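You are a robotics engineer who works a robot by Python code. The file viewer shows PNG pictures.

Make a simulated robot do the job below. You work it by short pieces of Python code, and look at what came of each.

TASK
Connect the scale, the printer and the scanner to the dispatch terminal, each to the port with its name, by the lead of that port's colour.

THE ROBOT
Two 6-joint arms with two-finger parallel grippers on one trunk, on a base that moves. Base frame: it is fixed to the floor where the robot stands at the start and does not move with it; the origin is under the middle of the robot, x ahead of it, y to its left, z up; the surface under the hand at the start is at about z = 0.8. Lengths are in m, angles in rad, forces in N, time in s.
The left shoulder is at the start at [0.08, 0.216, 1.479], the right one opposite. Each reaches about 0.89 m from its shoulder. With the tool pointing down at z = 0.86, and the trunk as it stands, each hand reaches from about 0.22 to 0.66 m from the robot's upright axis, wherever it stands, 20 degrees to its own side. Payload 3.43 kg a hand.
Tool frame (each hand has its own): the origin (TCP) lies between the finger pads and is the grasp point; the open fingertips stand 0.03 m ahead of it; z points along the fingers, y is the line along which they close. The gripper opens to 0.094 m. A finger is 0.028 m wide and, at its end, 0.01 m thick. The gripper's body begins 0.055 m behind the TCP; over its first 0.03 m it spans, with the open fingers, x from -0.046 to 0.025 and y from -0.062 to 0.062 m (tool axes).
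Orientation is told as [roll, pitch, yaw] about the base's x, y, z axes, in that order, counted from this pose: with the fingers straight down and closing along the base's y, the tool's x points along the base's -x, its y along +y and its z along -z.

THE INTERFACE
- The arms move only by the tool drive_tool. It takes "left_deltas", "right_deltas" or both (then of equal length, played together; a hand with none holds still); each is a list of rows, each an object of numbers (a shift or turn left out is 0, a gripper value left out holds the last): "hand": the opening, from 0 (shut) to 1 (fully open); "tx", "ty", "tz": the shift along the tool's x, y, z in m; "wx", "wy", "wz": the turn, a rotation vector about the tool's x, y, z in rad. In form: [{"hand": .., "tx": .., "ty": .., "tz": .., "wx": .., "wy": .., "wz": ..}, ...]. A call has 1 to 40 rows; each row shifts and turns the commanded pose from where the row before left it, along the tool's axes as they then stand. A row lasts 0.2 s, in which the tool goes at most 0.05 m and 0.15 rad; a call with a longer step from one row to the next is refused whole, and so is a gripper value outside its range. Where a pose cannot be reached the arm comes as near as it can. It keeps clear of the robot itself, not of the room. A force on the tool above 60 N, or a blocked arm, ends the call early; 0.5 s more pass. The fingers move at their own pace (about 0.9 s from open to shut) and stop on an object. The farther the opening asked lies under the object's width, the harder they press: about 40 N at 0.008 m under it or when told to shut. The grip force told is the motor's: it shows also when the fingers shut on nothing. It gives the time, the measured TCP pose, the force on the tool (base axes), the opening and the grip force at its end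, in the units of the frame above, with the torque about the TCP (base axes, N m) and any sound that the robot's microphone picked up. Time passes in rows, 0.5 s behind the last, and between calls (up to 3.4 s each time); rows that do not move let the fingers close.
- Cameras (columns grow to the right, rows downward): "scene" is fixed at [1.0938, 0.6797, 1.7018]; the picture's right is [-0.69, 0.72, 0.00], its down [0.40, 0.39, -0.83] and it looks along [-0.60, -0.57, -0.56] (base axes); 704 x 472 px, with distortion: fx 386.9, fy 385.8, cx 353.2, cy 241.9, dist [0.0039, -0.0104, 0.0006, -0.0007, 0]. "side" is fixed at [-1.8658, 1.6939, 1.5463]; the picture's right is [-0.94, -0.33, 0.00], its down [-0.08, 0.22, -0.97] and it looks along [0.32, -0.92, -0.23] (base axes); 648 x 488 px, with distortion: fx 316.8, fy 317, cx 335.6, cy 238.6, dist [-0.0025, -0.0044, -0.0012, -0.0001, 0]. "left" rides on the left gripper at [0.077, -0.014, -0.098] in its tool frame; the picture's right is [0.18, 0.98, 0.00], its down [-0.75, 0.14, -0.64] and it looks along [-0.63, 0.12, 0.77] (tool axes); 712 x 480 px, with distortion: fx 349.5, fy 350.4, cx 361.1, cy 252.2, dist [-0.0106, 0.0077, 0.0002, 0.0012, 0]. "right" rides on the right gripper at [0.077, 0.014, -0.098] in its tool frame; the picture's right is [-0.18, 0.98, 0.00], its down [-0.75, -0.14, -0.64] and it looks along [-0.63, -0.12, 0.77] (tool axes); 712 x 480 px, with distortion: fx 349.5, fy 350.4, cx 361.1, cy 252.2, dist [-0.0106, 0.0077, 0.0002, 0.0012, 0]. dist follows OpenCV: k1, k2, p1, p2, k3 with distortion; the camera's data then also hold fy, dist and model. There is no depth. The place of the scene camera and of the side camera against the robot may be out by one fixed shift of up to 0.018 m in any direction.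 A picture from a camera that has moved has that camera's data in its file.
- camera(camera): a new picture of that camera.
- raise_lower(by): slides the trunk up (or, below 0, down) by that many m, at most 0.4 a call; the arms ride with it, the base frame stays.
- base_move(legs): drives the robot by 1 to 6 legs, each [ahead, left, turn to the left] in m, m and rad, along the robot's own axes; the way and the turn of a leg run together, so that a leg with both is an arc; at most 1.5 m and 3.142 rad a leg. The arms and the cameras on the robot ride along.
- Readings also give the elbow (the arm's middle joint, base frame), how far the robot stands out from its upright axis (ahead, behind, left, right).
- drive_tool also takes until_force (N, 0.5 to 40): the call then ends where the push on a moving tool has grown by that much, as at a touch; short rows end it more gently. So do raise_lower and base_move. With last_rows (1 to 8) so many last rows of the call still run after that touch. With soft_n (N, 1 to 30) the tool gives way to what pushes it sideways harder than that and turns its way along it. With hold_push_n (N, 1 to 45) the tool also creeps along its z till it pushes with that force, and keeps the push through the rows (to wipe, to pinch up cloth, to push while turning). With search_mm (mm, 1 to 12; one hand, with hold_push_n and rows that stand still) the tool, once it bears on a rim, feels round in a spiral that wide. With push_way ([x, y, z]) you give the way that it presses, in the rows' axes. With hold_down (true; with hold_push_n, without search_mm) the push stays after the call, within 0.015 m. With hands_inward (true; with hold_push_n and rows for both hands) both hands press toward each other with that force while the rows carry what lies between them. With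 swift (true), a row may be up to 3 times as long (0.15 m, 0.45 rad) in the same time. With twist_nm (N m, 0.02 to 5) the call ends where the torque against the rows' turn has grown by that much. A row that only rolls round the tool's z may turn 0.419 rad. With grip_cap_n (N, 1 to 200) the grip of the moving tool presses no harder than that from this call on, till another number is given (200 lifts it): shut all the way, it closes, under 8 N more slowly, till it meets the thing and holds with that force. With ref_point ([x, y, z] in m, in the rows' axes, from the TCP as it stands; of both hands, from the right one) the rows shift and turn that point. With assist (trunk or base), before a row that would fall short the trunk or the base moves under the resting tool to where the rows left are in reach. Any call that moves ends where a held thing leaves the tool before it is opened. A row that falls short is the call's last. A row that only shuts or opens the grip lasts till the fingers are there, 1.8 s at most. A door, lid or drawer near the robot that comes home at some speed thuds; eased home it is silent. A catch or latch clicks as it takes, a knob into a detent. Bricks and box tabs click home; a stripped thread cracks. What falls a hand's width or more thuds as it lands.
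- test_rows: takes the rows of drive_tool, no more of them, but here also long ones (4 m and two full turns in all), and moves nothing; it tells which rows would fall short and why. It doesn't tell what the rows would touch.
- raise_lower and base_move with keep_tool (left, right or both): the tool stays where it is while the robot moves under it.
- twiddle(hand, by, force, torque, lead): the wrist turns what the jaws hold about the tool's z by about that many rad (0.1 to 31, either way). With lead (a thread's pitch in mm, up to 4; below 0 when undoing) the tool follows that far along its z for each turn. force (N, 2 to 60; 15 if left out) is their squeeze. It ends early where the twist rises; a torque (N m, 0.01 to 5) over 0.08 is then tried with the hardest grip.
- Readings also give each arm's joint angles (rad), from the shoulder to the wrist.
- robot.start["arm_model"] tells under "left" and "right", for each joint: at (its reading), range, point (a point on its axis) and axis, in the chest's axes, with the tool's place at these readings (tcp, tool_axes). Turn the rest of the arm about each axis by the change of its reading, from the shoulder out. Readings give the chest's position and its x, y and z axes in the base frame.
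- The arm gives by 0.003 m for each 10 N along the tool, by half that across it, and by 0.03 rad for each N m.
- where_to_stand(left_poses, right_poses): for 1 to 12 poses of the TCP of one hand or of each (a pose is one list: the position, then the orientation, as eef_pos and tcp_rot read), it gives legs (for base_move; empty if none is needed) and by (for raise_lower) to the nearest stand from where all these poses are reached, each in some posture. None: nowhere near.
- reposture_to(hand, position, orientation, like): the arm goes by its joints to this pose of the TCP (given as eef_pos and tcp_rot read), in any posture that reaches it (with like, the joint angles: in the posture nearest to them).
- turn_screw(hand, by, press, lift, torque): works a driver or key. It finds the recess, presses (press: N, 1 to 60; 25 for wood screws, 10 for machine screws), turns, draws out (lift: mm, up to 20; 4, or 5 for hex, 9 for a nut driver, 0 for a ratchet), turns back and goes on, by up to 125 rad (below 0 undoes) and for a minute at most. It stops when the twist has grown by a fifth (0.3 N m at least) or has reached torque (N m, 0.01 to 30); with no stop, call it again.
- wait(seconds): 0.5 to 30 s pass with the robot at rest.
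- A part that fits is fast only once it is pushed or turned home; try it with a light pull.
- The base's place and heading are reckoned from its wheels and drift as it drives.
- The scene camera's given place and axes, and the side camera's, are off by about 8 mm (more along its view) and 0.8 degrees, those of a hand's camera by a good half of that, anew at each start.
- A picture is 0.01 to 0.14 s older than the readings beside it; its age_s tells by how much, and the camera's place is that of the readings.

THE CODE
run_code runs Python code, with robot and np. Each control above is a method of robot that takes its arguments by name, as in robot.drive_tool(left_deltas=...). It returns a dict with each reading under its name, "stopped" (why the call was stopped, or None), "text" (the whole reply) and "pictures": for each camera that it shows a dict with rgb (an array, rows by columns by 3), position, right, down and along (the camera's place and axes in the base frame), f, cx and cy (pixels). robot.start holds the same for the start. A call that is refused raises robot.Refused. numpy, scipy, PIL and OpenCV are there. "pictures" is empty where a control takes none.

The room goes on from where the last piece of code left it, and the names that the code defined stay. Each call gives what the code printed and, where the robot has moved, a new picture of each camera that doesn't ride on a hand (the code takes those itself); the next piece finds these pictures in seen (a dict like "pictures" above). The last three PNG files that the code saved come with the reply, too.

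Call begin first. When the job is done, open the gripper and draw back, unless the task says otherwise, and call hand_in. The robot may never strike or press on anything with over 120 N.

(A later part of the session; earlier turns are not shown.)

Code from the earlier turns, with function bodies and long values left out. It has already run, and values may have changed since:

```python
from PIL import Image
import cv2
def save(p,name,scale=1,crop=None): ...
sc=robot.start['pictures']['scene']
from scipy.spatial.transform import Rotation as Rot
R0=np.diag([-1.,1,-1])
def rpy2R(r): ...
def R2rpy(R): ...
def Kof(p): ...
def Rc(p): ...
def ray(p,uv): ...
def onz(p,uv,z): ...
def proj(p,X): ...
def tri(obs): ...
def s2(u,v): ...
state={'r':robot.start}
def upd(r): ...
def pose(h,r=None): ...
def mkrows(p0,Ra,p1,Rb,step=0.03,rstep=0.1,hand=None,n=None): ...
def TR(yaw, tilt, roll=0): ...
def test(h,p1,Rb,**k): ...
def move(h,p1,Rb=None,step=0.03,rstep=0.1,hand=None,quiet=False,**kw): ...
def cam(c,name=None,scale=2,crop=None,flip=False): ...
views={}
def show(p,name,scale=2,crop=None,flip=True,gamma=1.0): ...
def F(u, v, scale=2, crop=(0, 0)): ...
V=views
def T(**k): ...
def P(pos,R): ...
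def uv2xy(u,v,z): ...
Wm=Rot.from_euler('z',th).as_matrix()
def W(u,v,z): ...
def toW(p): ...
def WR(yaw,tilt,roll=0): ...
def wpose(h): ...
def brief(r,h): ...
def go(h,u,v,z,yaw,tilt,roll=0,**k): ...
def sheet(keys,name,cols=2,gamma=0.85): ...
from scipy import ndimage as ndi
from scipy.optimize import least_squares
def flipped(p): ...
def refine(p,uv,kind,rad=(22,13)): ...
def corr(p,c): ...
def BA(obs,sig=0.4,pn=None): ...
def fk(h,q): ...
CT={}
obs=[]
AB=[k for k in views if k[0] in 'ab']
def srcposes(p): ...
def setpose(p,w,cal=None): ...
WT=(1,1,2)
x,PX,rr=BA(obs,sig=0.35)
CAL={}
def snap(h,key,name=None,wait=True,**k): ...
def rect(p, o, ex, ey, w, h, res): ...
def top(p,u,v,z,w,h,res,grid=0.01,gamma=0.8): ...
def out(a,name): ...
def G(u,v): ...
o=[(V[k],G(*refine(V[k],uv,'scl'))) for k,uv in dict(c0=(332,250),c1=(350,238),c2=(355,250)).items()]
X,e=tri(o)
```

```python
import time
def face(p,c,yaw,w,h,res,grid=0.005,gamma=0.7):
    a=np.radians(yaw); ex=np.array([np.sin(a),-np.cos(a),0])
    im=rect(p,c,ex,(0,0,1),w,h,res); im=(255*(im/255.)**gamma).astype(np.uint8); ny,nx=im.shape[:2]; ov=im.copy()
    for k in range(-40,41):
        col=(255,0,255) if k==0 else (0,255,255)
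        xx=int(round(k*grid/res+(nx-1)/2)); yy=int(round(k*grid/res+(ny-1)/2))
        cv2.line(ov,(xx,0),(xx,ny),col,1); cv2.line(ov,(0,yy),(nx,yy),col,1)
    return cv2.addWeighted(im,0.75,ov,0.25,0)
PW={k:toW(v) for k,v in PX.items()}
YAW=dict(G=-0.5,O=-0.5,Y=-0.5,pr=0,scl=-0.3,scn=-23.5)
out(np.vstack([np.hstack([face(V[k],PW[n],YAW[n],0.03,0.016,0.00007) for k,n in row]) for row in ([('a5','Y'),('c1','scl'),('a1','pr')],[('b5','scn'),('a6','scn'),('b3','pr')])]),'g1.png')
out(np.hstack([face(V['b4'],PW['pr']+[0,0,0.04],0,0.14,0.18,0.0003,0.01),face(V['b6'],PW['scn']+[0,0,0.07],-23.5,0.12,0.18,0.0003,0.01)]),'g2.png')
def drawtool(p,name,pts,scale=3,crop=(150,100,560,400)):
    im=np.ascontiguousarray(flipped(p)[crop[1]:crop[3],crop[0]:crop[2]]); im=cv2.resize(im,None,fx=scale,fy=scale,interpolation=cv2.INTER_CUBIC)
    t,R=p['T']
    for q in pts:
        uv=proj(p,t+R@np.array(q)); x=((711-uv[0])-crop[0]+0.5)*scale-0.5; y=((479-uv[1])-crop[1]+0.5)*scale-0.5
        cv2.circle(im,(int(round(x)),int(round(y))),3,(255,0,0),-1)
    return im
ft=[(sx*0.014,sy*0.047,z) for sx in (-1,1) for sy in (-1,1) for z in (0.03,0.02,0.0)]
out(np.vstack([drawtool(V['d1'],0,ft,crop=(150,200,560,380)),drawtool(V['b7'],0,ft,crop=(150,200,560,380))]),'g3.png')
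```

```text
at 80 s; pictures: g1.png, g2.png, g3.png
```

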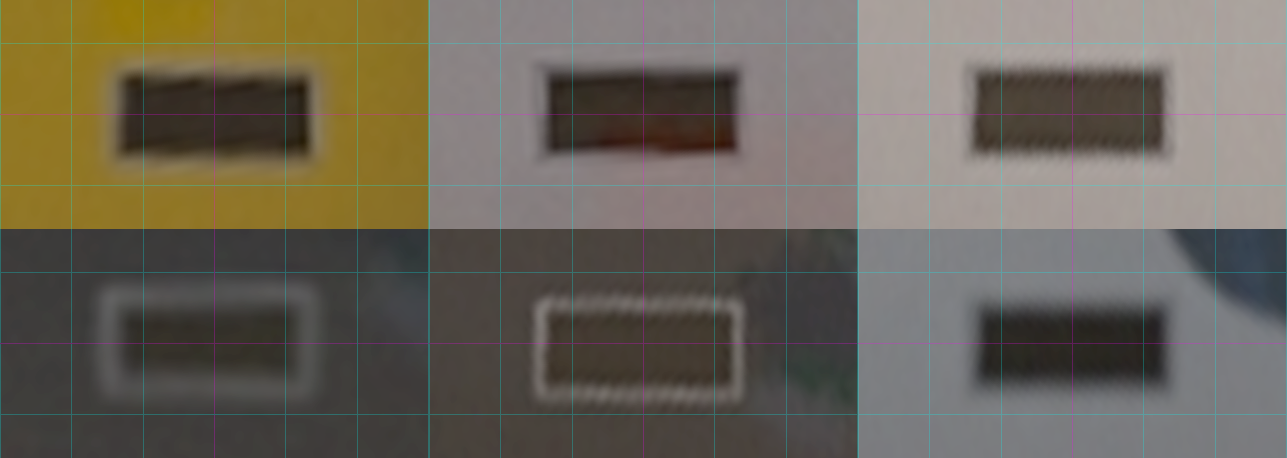

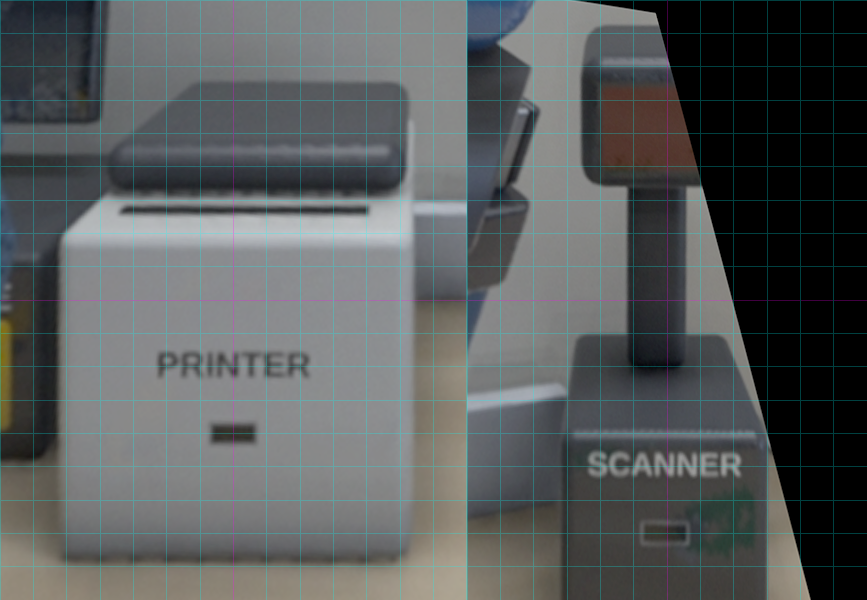

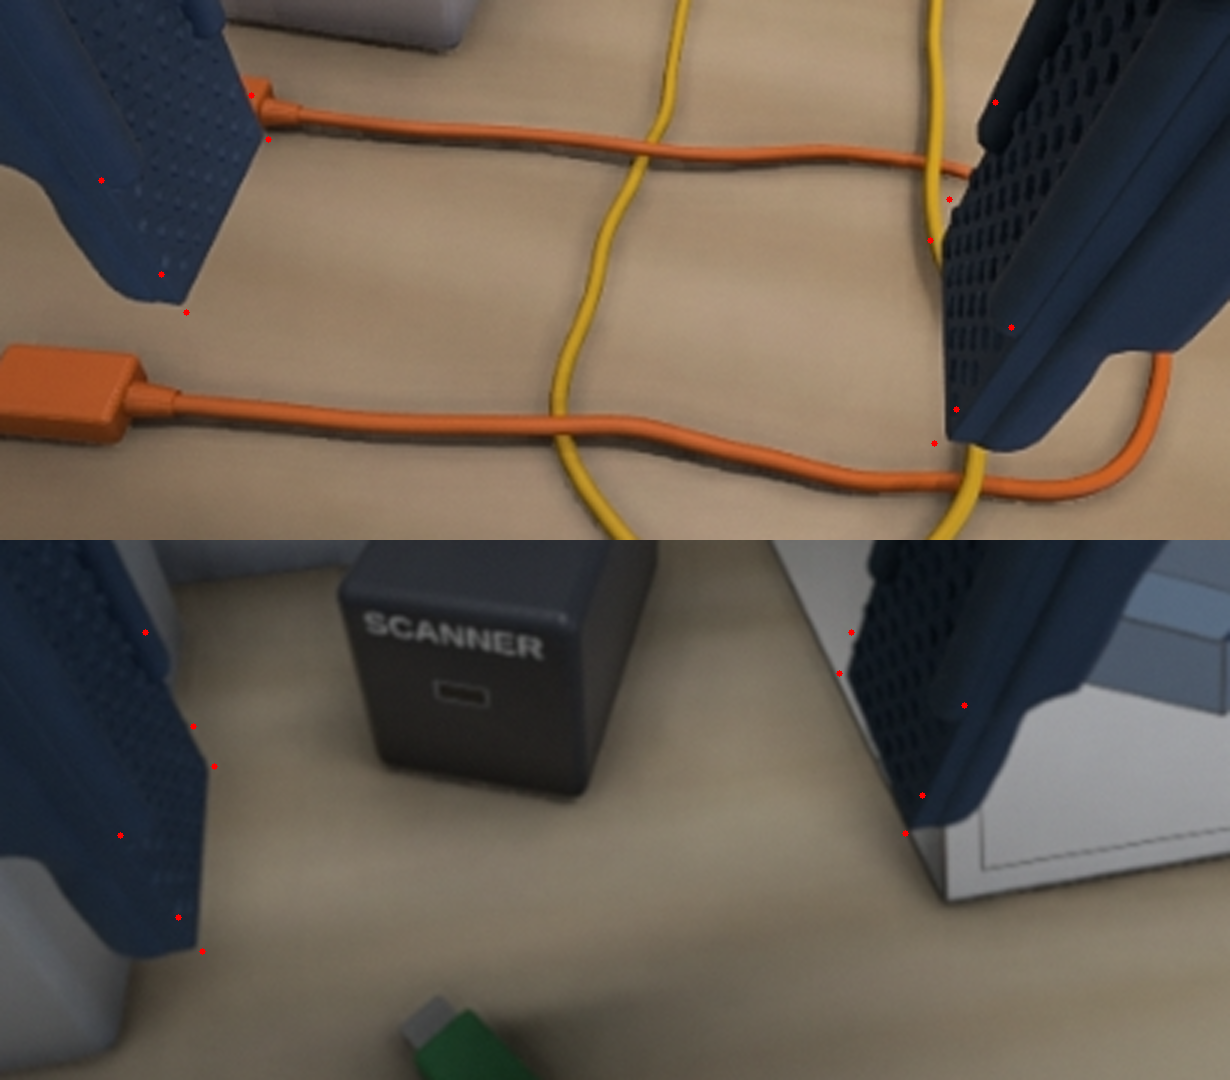

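```python
from scipy.optimize import minimize
HUE=dict(Y=(18,30,150),O=(4,15,140),G=(55,85,90))
def cmask(rgb,c):
    hsv=cv2.cvtColor(np.ascontiguousarray(rgb),cv2.COLOR_RGB2HSV); a,b,s=HUE[c]
    return (hsv[...,0]>=a)&(hsv[...,0]<=b)&(hsv[...,1]>=s)&(hsv[...,2]>25)
DIM=np.array([0.030,0.016,0.010]); TIP=np.array([0.009,0.012,0.0046])
dirs=np.array([[a,b,c] for a in (0,1,2) for b in (0,1,2) for c in (0,1,2) if a+b+c>0],float); dirs/=np.linalg.norm(dirs,axis=1)[:,None]
def boxpts(x0,x1,w,h,r=0.0012):
    P=[]
    for sx,xx in ((-1,x0+r),(1,x1-r)):
        for sy in (-1,1):
            for sz in (-1,1): P.append(np.array([xx,sy*(w/2-r),sz*(h/2-r)])+r*dirs*[sx,sy,sz])
    return np.vstack(P)
def PR(yaw,pitch=0,roll=0): return Rot.from_euler('ZYX',[yaw,-pitch,roll],degrees=True).as_matrix()  # pitch>0: tip up
def pproj(p,o,Rp,P): return proj(p,(np.asarray(o)+P@Rp.T)@Wm.T)
def hullimg(uv,box,S):
    im=np.zeros(((box[3]-box[1])*S,(box[2]-box[0])*S),np.uint8)
    q=((uv-[box[0],box[1]]+0.5)*S-0.5); hull=cv2.convexHull((q*16).astype(np.int32))
    cv2.fillConvexPoly(im,hull,255,cv2.LINE_AA,4); return im/255.
def fitplug(keys,c,x0,free=(0,1,3),dim=False,S=4,tail=True):
    x0=np.array(list(x0)+[0]*(6-len(x0))+list(DIM),float); sc_=np.array([.001,.001,.001,2,2,2,.001,.001,.001]); free=list(free)+([6,7,8] if dim else [])
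    for it in range(2):
        D=[]
        for k in keys:
            p=V[k]; Rp=PR(*x0[3:6]); uv=pproj(p,x0[:3],Rp,boxpts(-DIM[0],0,DIM[1],DIM[2]))
            box=[max(0,int(uv[:,0].min())-14),max(0,int(uv[:,1].min())-14),min(712,int(uv[:,0].max())+15),min(480,int(uv[:,1].max())+15)]
            pa=cv2.resize(np.ascontiguousarray(p['rgb'][box[1]:box[3],box[0]:box[2]]),None,fx=S,fy=S,interpolation=cv2.INTER_CUBIC)
            m=cmask(pa,c).astype(float)
            w=1-hullimg(pproj(p,x0[:3],Rp,boxpts(-0.075,-0.030,0.009,0.009)),box,S)
            fing=(pa[...,2].astype(int)>pa[...,0].astype(int)+8)&(pa[...,2].astype(int)>pa[...,1].astype(int)+2)
            w*=~ndi.binary_dilation(fing,iterations=S)
            D.append((p,box,m,w))
        def res(z):
            x=x0.copy(); x[free]+=z*sc_[free]; Rp=PR(*x[3:6]); B=boxpts(-x[6],0,x[7],x[8])
            return np.concatenate([(cv2.GaussianBlur((hullimg(pproj(p,x[:3],Rp,B),box,S)-m)*w,(0,0),(6 if it==0 else 2)))[::2,::2].ravel() for p,box,m,w in D])
        def jac(z): return np.array([(res(z+0.1*e)-res(z-0.1*e))/0.2 for e in np.eye(len(z))]).T
        s=least_squares(res,np.zeros(len(free)),jac,max_nfev=25); x0[free]+=s.x*sc_[free]
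    return x0 if dim else x0[:6]
def wire(x0,x1,w,h):
    c=np.array([[x,y,z] for x in (x0,x1) for y in (-w/2,w/2) for z in (-h/2,h/2)])
    return [(c[i],c[j]) for i in range(8) for j in range(i) if (c[i]!=c[j]).sum()==1]
def overlay(k,x,size=360,rad=None,port=None,gamma=0.8,center=None,draw=True):
    p=V[k]; Rp=PR(*x[3:6]); cuv=pproj(p,x[:3],Rp,np.array([[-0.01,0,0]])) if center is None else proj(p,Wm@np.array(center))
    if rad is None: rad=0.032*p['f']/np.linalg.norm(Wm@x[:3]-p['position'])
    s=size/(2*rad); M=np.array([[-s,0,size/2+s*cuv[0]],[0,-s,size/2+s*cuv[1]]])
    im=cv2.warpAffine(np.ascontiguousarray(p['rgb']),M,(size,size),flags=cv2.INTER_CUBIC); im=(255*(im/255.)**gamma).astype(np.uint8); ov=im.copy()
    def ln(uv,col): q=(uv@M[:,:2].T+M[:,2])*16; cv2.line(ov,tuple(map(int,q[0])),tuple(map(int,q[1])),col,1,cv2.LINE_AA,4)
    if draw:
        for a,b in wire(-DIM[0],0,DIM[1],DIM[2]): ln(pproj(p,x[:3],Rp,np.array([a,b])),(0,255,255))
        for a,b in wire(0,TIP[0],TIP[1],TIP[2]): ln(pproj(p,x[:3],Rp,np.array([a,b])),(255,0,255))
    if port:
        for a,b in wire(0,1e-6,0.0133,0.0058): ln(pproj(p,PW[port],PR(YAW[port]),np.array([a,b])),(0,255,0))
    return cv2.addWeighted(im,0.45,ov,0.55,0)
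t0=time.time()
xB=fitplug(['c0','c1','c2','d0'],'O',[0.563,0.465,0.805,92],free=(0,1,2,3),dim=True); print(xB)
xY1=fitplug(['a0','a1','a2','a3','a5','a6'],'Y',[0.732,0.327,0.805,0],free=(0,1,2,3),dim=True); print(xY1,time.time()-t0)
out(np.vstack([np.hstack([overlay(k,xB) for k in ['c0','c1','c2','d0']]),np.hstack([overlay(k,xY1) for k in ['a1','a2','a5','a6']])]),'g1.png')
```

```text
[ 0.5621  0.465   0.8056 92.4648  0.      0.      0.0294  0.0166  0.0104]
[ 0.7287  0.3203  0.806  -3.8838  0.      0.      0.0299  0.0169  0.0096] 10.79764723777771
at 80 s; pictures: g1.png
```

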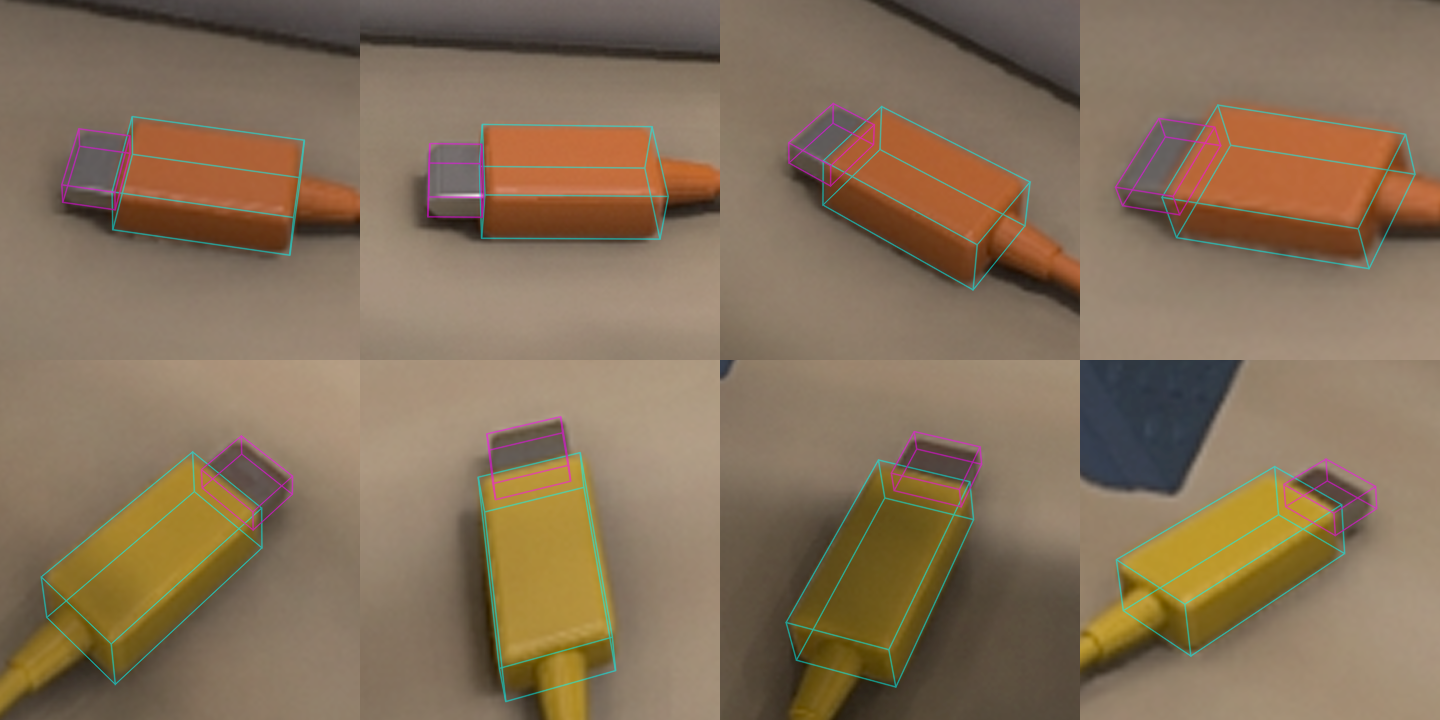

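```python
def pose(h,r=None):
    r=r or state['r']
    return np.array(r[h+'_eef_pos']),rpy2R(r[h+'_tcp_rot'])
def bpose(h,r=None):
    r=r or state['r']; p,R=pose(h,r); pf,Rf=fk(h,r[h+'_joint angles']); c=np.array(r['chest position']);A=np.array(r['chest axes']).T
    return (p+2*(c+A@pf))/3,Rot.from_matrix([R,A@Rf]).mean(weights=[1,2]).as_matrix()
def wpose(h):
    p,R=bpose(h); e=Rot.from_matrix(Wm.T@R@R0.T).as_euler('ZYX',degrees=True); return toW(p),np.array([e[0],-e[1],e[2]])
def move(h,p1,Rb=None,step=0.03,rstep=0.1,hand=None,quiet=False,pad=0,**kw):
    p0,Ra=bpose(h)
    if Rb is None: Rb=Ra
    rows=mkrows(p0,Ra,np.array(p1,float),Rb,step,rstep,hand)+[dict(tx=0.)]*pad
    for i in range(0,len(rows),40):
        r=upd(robot.drive_tool(**{h+'_deltas':rows[i:i+40]},**kw))
        if r['stopped']: break
    if not quiet or r['stopped'] or 'out of reach' in r['text']: brief(r,h)
    return r
def rel(h,d,step=0.005,pad=0,quiet=False,hand=None,**kw):
    p0,Ra=bpose(h); return move(h,p0+Wm@np.array(d,float),Ra,step=step,pad=pad,quiet=quiet,hand=hand,**kw)
def grip(h,val,**kw):
    r=upd(robot.drive_tool(**{h+'_deltas':[dict(hand=val),dict(tx=0.),dict(tx=0.)]},**kw)); brief(r,h); return r
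ZT=0.8005
def grasppose(x,tilt,back=0.0175,dz=0.0):
    R=WR(x[3],tilt); c=np.array(x[:3])+PR(x[3])@np.array([-back,0,0]); c[2]=ZT+0.001+0.014*np.sin(np.radians(tilt))+dz
    return Wm@c-0.03*R[:,2],R
def lowest(h):
    p,R=bpose(h); return min((p+R@np.array([sx*0.014,0,0.03]))[2] for sx in (-1,1))
xY1=fitplug(['a0','a1','a2','a3','a5','a6'],'Y',xY1[:6],free=(0,1,2,3)); print(xY1)
go('right',0.55,-0.05,0.97,0,15,quiet=True)
p,R=grasppose(xY1,10,dz=0.10); move('left',p,R,hand=0.4)
p,R=grasppose(xY1,10,dz=0.018); move('left',p,R,step=0.015)
snap('left','e0','e0.png')
xx=fitplug(['e0'],'Y',xY1); print(xx)
out(np.hstack([overlay('e0',xY1,500),overlay('e0',xx,500)]),'g1.png')
```

```text
[ 0.7285  0.3201  0.8062 -4.1962  0.      0.    ]
left W [0.7055 0.3216 0.9332] yaw/tilt/roll [-4.4  9.9 -0. ] Fw [-0.2  0.6 -0.6] Tw [-0.02  0.03  0.  ] open 0.0381 grip 0.1 stopped None
left W [0.7049 0.3221 0.851 ] yaw/tilt/roll [-3.9  9.9 -0. ] Fw [-1.6 -0.3  0.6] Tw [-0.03  0.02 -0.01] open 0.0381 grip 0.1 stopped None
[ 0.7289  0.3196  0.8062 -4.815   0.      0.    ]
at 85 s; pictures: scene, side, e0.png, g1.png
```

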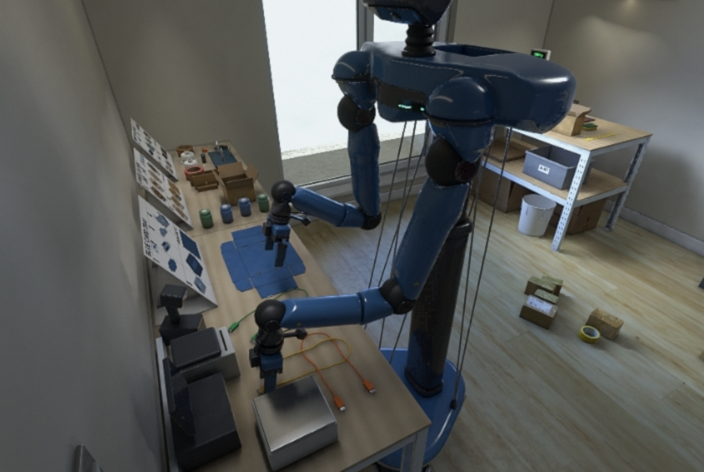

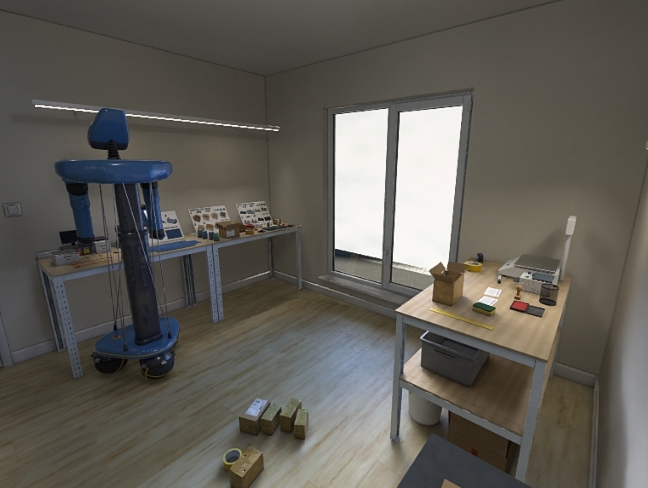

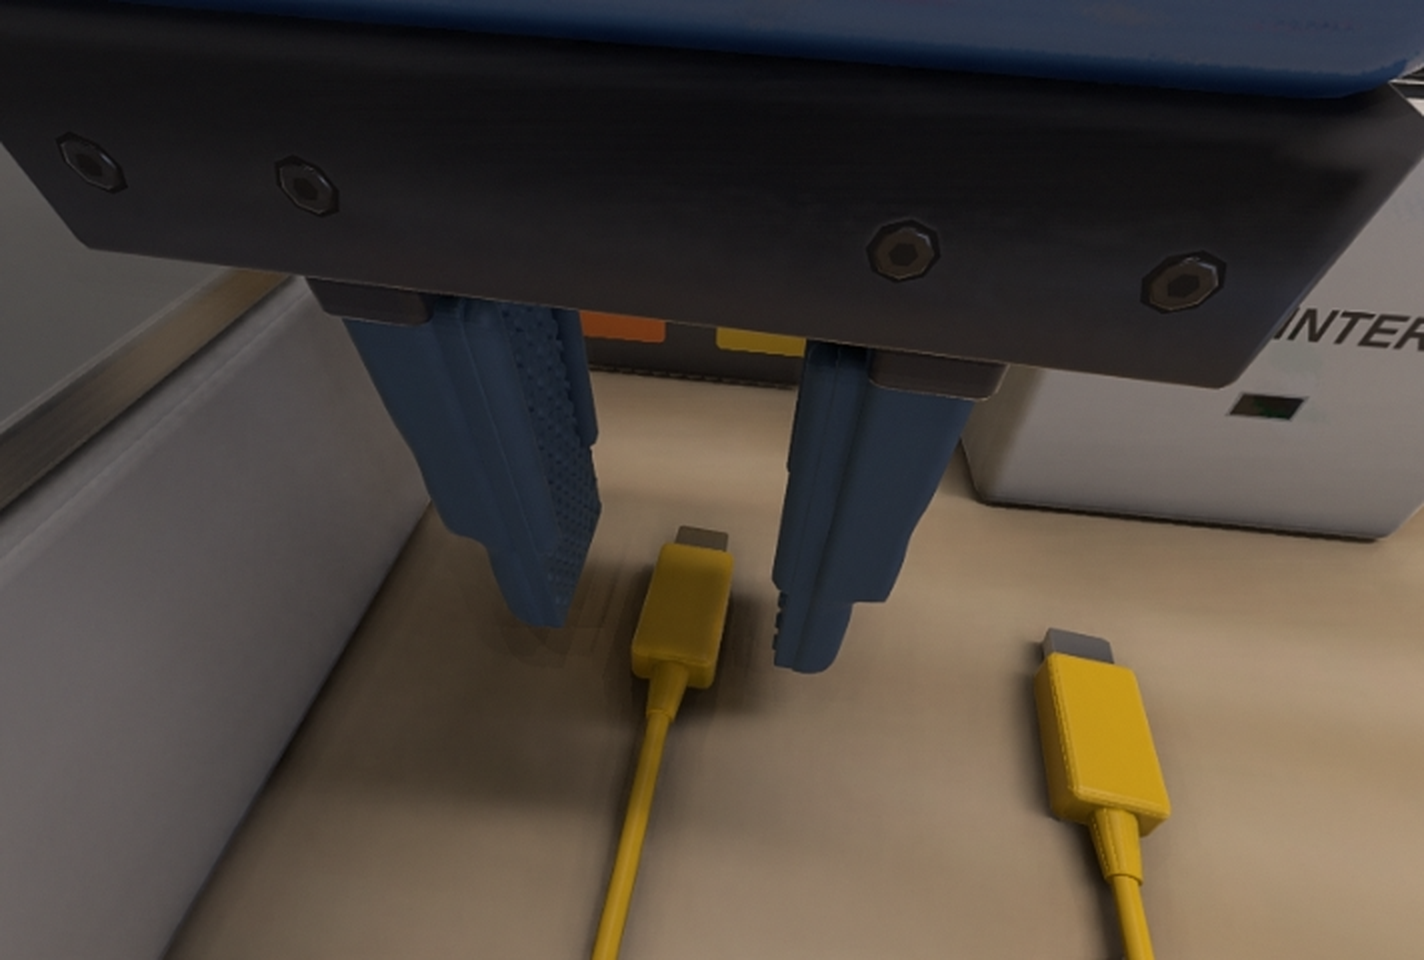

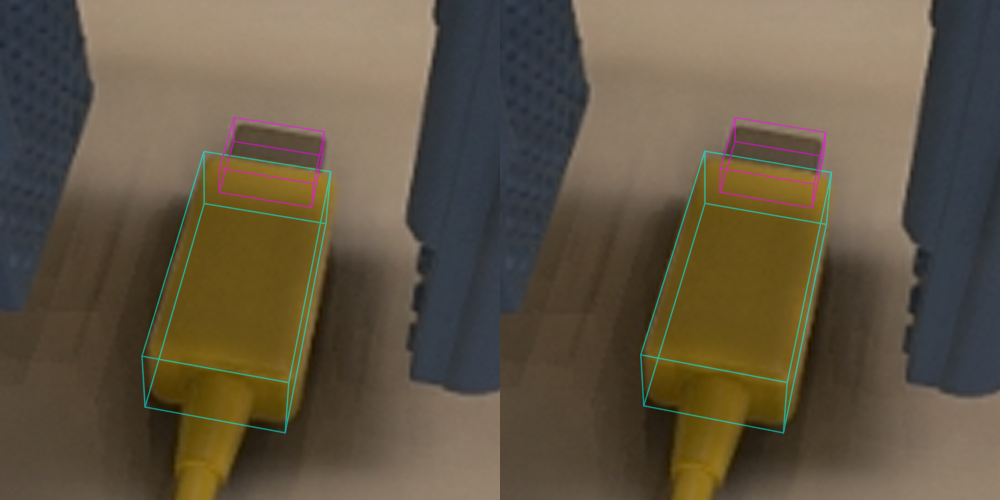

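```python
def descend(h,x,tilt,back=0.0175):
    p,R=grasppose(x,tilt,back,dz=0.003); move(h,p,R,step=0.006,quiet=True,until_force=6)
    print('lowest before',lowest(h))
    r=rel(h,[0,0,-0.008],step=0.0005,until_force=2.5); print('lowest at touch',lowest(h))
    return r
r=descend('left',xx,10)
```

```text
lowest before 0.8050760002829395
left W [0.7063 0.3219 0.8322] yaw/tilt/roll [-4.9  9.7 -0. ] Fw [ 0.5 -0.1  2.5] Tw [0.04 0.04 0.  ] open 0.0381 grip 0.1 stopped stopped in row 13 (left hand): the force on the tool changed by as much as was asked; the commanded pose now lies on the row's line, as far along as the tool got
    ["stopped in row 13 (left hand): the force on the tool changed by as much as was asked; the commanded pose now lies on the row's line, as far along as the tool got"]
lowest at touch 0.80029928538981
at 89 s; pictures: scene, side
```

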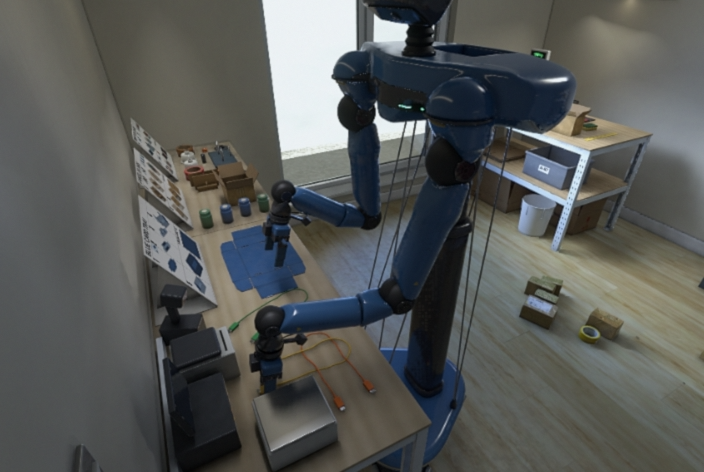

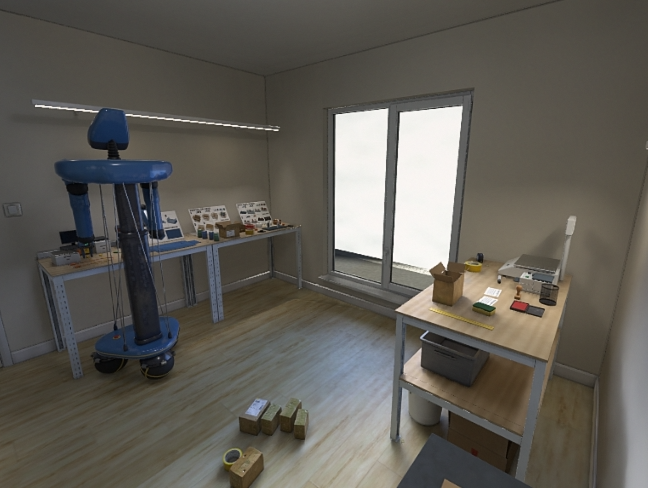

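```python
def brief(r,h):
    p,e=wpose(h)
    print(h,'W',p,'ytr',e.round(1),'F',toW(r[h+'_force']).round(1),'T',toW(r[h+'_wrist_torque']).round(2),'open',r[h+'_opening'],'grip',r[h+'_finger_force'])
    extra=[l for l in r['text'].split('\n') if not any(l.startswith(k) for k in ('t:','left_','right_','trunk travel','robot x','stands out','chest','left joints allow','right joints allow'))]
    if extra: print('   ',extra)
def x2T(x): return Wm@np.array(x[:3]),Wm@PR(*x[3:6])
def T2x(o,R):
    e=Rot.from_matrix(Wm.T@R).as_euler('ZYX',degrees=True); return np.array([*toW(o),e[0],-e[1],e[2]])
def inhand(T,x):
    t,R=T;o,Rp=x2T(x); return R.T@(o-t),R.T@Rp
def plugnow(T,H): t,R=T; return T2x(t+R@H[0],R@H[1])
def tcpfor(x,H):
    o,Rp=x2T(x); R=Rp@H[1].T; return o-R@H[0],R
rel('left',[0,0,0.0013])
grip('left',0.0)
p=snap('left','e1'); x1=fitplug(['e1'],'Y',[*xx[:2],0.8055,xx[3]]); print(x1); H=inhand(p['T'],x1); print(H)
rel('left',[0,0,0.035],step=0.008)
p=snap('left','e2','e2.png'); x2=plugnow(p['T'],H); print(x2)
out(np.hstack([overlay('e1',x1,500),overlay('e2',x2,500)]),'g1.png')
```

```text
left W [0.7058 0.3214 0.8329] ytr [-4.9  9.8 -0.1] F [-0.3 -0.7  0.2] T [-0.01  0.03  0.01] open 0.0381 grip 0.1
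left W [0.7054 0.3212 0.8341] ytr [-4.9 10.4 -0.2] F [-0.7  0.5  0.1] T [ 0.01 -0.01 -0.04] open 0.0157 grip 39.7
[ 0.7295  0.3195  0.8055 -4.2113  0.      0.    ]
(array([-0.019 ,  0.0003,  0.0321]), array([[-0.9837,  0.0114, -0.1793],
       [ 0.0121,  0.9999, -0.003 ],
       [ 0.1792, -0.0051, -0.9838]]))
left W [0.7064 0.322  0.8689] ytr [-4.9 10.3 -0.2] F [-0.6  0.2 -0.4] T [-0.01  0.01  0.01] open 0.0157 grip 40.5
[ 0.7307  0.3201  0.8396 -4.2378  0.0085  0.0204]
at 94 s; pictures: scene, side, e2.png, g1.png
```

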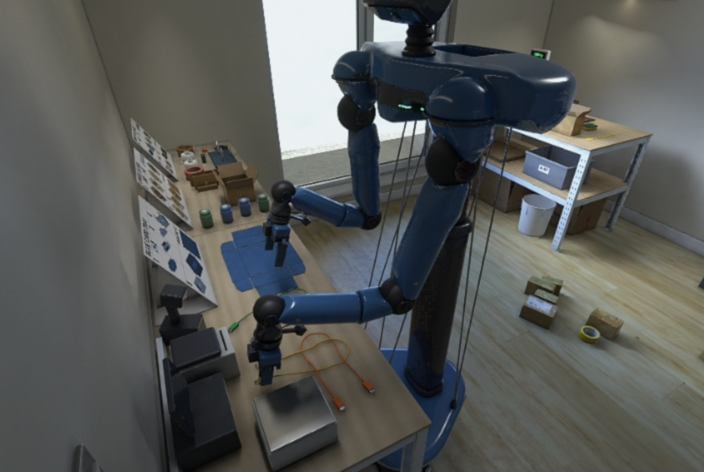

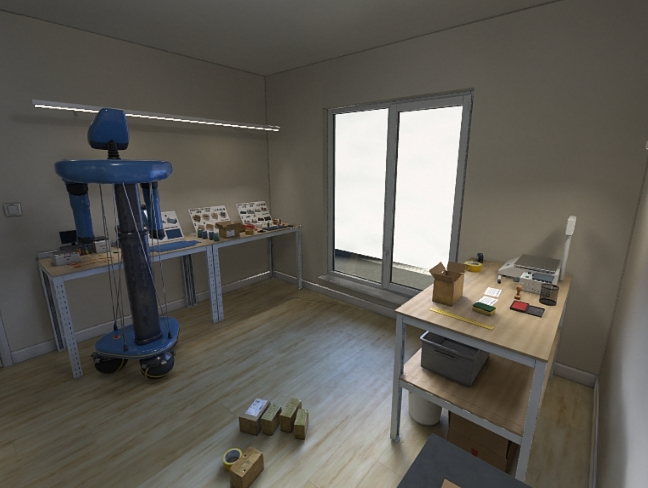

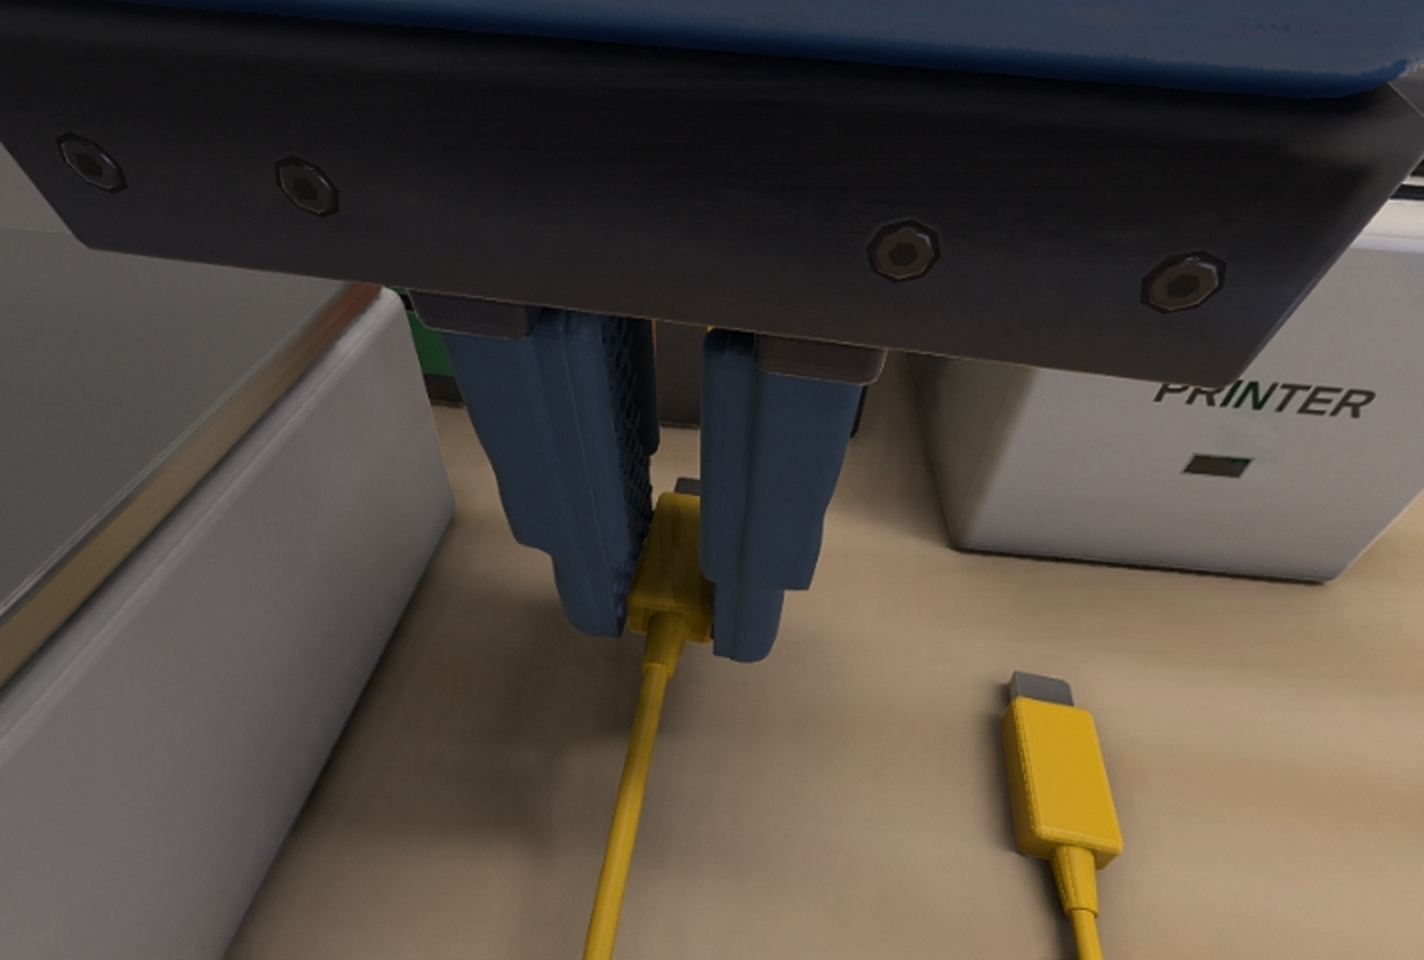

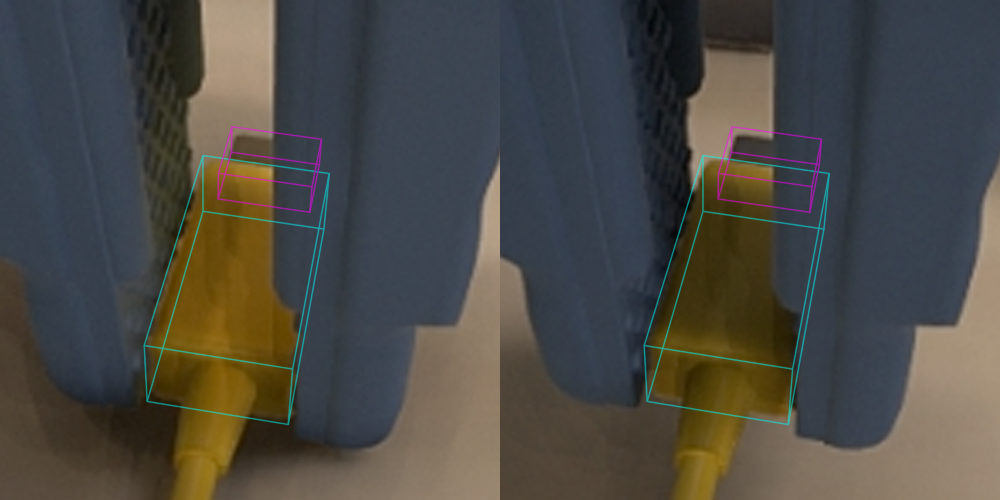

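```python
def portx(n,d,dy=0,dz=0):
    # plug pose with its shoulder d before the face
    c=PW[n]+PR(YAW[n])@np.array([-d,dy,dz]); return np.array([*c,YAW[n],0,0])
def relport(n,x):
    Rp=PR(YAW[n]); tip=np.array(x[:3])+PR(*x[3:6])@np.array([TIP[0],0,0]); return (1000*Rp.T@(tip-PW[n])).round(2),(np.array(x[3:6])-[YAW[n],0,0]).round(2)
def portview(k,n,x,size=700,rad=40):
    return np.hstack([overlay(k,x,size,rad,center=PW[n],draw=False),overlay(k,x,size,rad,port=n,center=PW[n])])
H[0][1]=0.0003
move('left',*tcpfor(portx('Y',0.035),H),step=0.012,until_force=5)
p=snap('left','e3'); x3=plugnow(p['T'],H); print(relport('Y',x3))
move('left',*tcpfor(portx('Y',0.014),H),step=0.005,until_force=3)
p=snap('left','e4','e4.png'); x4=plugnow(p['T'],H); print(relport('Y',x4))
out(portview('e4','Y',x4),'g1.png')
```

```text
left W [0.7463 0.3034 0.8691] ytr [-1.4 10.  -0.1] F [-0.4 -0.3  0.2] T [-0.02 -0.04 -0.01] open 0.0157 grip 40.0
(array([-26.48,  -0.4 ,  -0.03]), array([-0.18, -0.24,  0.07]))
left W [0.7666 0.304  0.8678] ytr [-0.8 10.5 -0.2] F [-0.1 -0.3 -0.4] T [-0.02  0.02  0.04] open 0.0157 grip 39.9
(array([-5.65,  0.41, -0.22]), array([ 0.29,  0.17, -0.09]))
at 99 s; pictures: scene, side, e4.png, g1.png
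```

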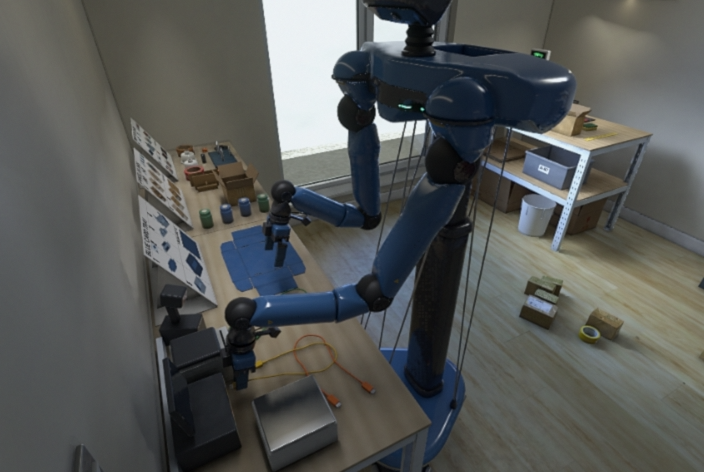

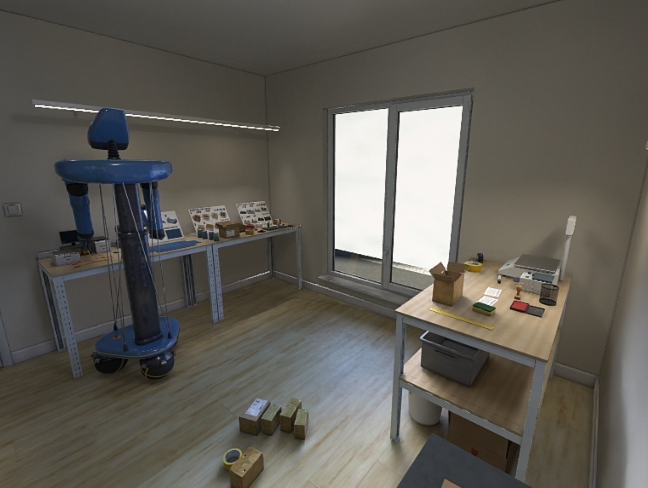

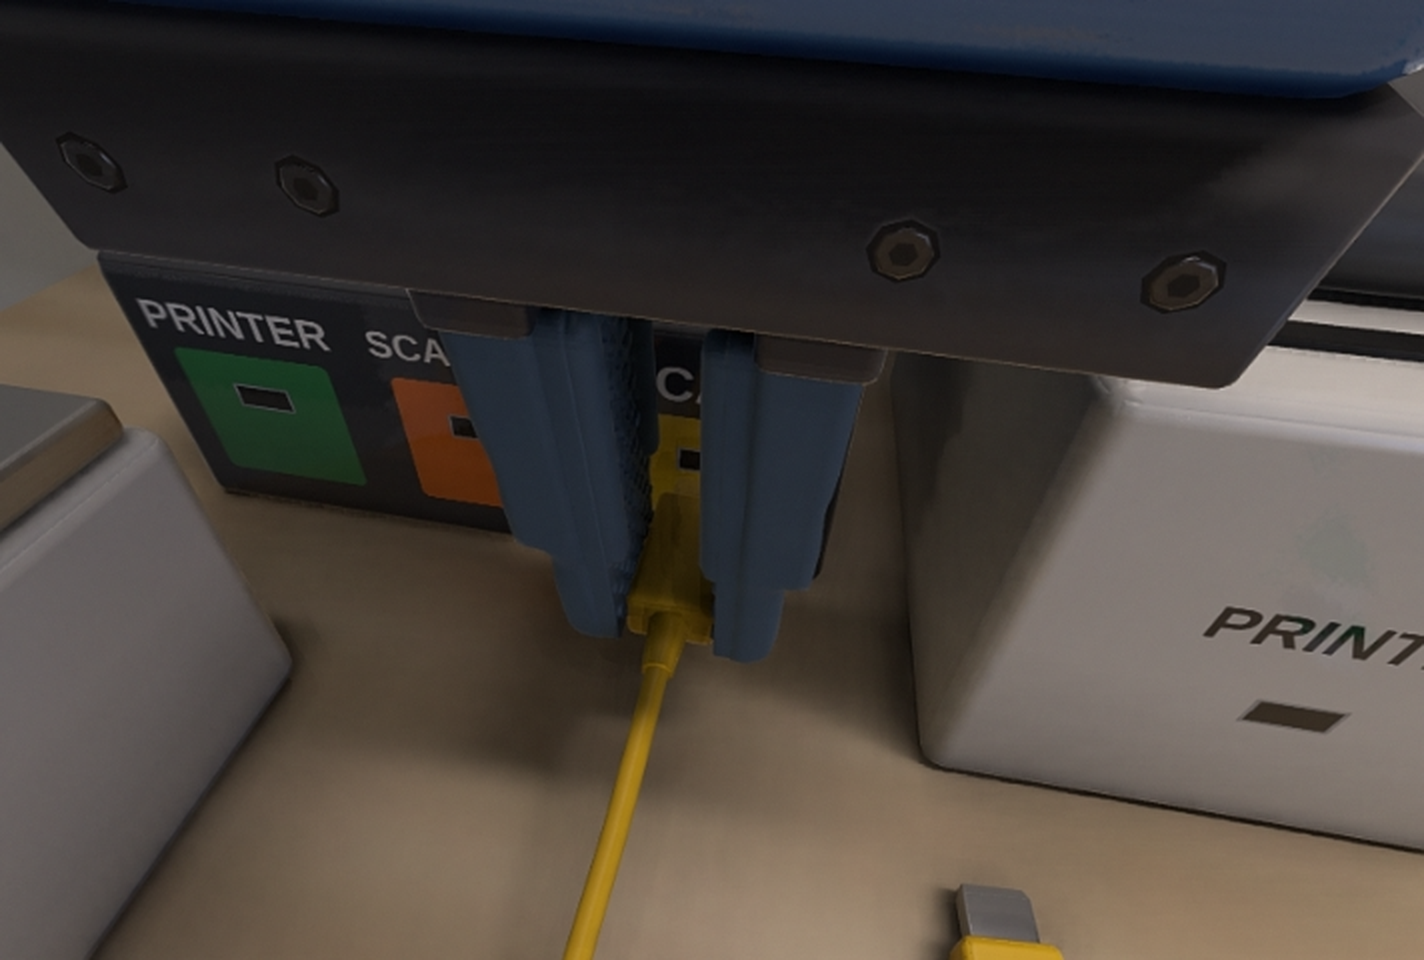

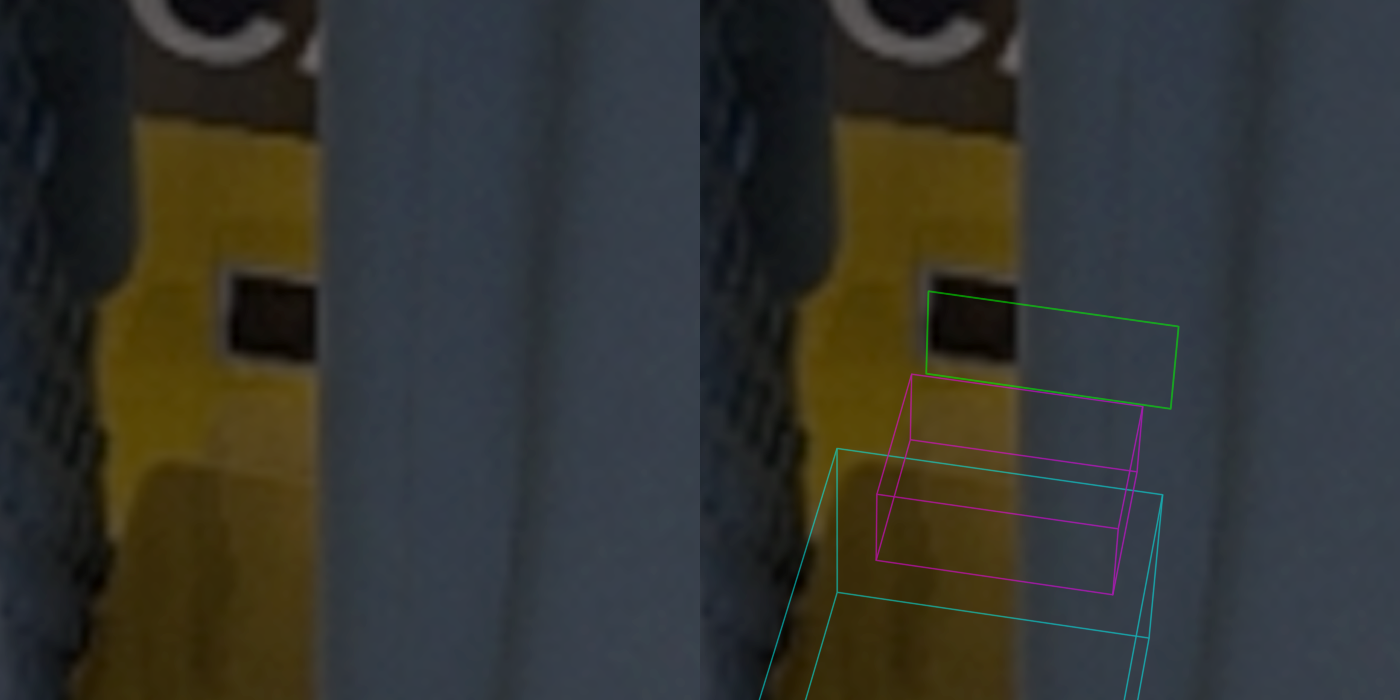

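```python
def pnp(k,ob,sp=0.0007,sr=0.0012):
    # ob: list of (work point, flipped pixel); refines the pose of view k
    p=V[k]; h=p['hand']; t0,Rt=p['T']
    def mk(z):
        q=dict(p); t=t0+z[:3]*sp; R=Rot.from_rotvec(z[3:]*sr).as_matrix()@Rt; q['T']=(t,R)
        q['position']=t+R@CAL[h][0]; q['right'],q['down'],q['along']=(R@CAL[h][1]).T; return q
    def res(z):
        q=mk(z); return np.concatenate([(proj(q,Wm@np.array(X))-G(*uv))/0.5 for X,uv in ob]+[z])
    s=least_squares(res,np.zeros(6)); print('pnp before',(res(np.zeros(6))[:-6]*0.5).round(1),'after',(s.fun[:-6]*0.5).round(1),'shift',(1000*toW(s.x[:3]*sp)).round(2))
    V[k+'r']=mk(s.x); return V[k+'r']
def pix(k,X): u=proj(V[k],Wm@np.array(X)); return (711-u[0],479-u[1])
def seeport(k,n):
    return (PW[n],refine(V[k],pix(k,PW[n]),n,rad=(34,18)))
tiles=[]
cY=lambda n,sy,sz: PW[n]+PR(YAW[n])@np.array([0,sy*0.00665,sz*0.0029])
c0=np.array(pix('e4',PW['Y'])); s=700/80
ob=[seeport('e4','G'),seeport('e4','pr'),(cY('Y',1,1),c0+(np.array([232,276])-350)/s),(cY('Y',1,-1),c0+(np.array([228,354])-350)/s)]
q=pnp('e4',ob); x4=plugnow(q['T'],H); print(relport('Y',x4))
e=relport('Y',x4)[0]
rel('left',[0,-e[1]/1000,-e[2]/1000])
def push(h,n,d,f,step=0.0005,**k):
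    r=rel(h,PR(YAW[n])@np.array([d,0,0]),step=step,until_force=f,**k); print('   tip rel port',relport(n,plugnow(bpose(h),H))); return r
r=push('left','Y',0.016,3)
p=snap('left','e5'); out(portview('e5','Y',plugnow(p['T'],H)),'g1.png')
```

```text
pnp before [ 0.2 -2.3  0.8 -2.7  0.5 -1.7  0.3 -2.2] after [ 0.  -0.3  0.1 -0.1  0.1  0.4 -0.1 -0.2] shift [-0.54  0.06 -0.8 ]
(array([-6.2 ,  0.46, -1.02]), array([ 0.29,  0.16, -0.1 ]))
left W [0.7667 0.3035 0.8694] ytr [-0.8 10.5 -0.2] F [-1.   0.2  0.5] T [ 0.01 -0.01 -0.03] open 0.0157 grip 40.2
left W [0.7739 0.3025 0.869 ] ytr [-0.9 10.4 -0.2] F [-1.  -0.6  0.4] T [-0.02  0.02 -0.03] open 0.0157 grip 40.0
    ["stopped in row 19 (left hand): the force on the tool changed by as much as was asked; the commanded pose now lies on the row's line, as far along as the tool got"]
   tip rel port (array([ 1.65, -1.07,  0.31]), array([ 0.26,  0.11, -0.06]))
at 104 s; pictures: scene, side, g1.png
```

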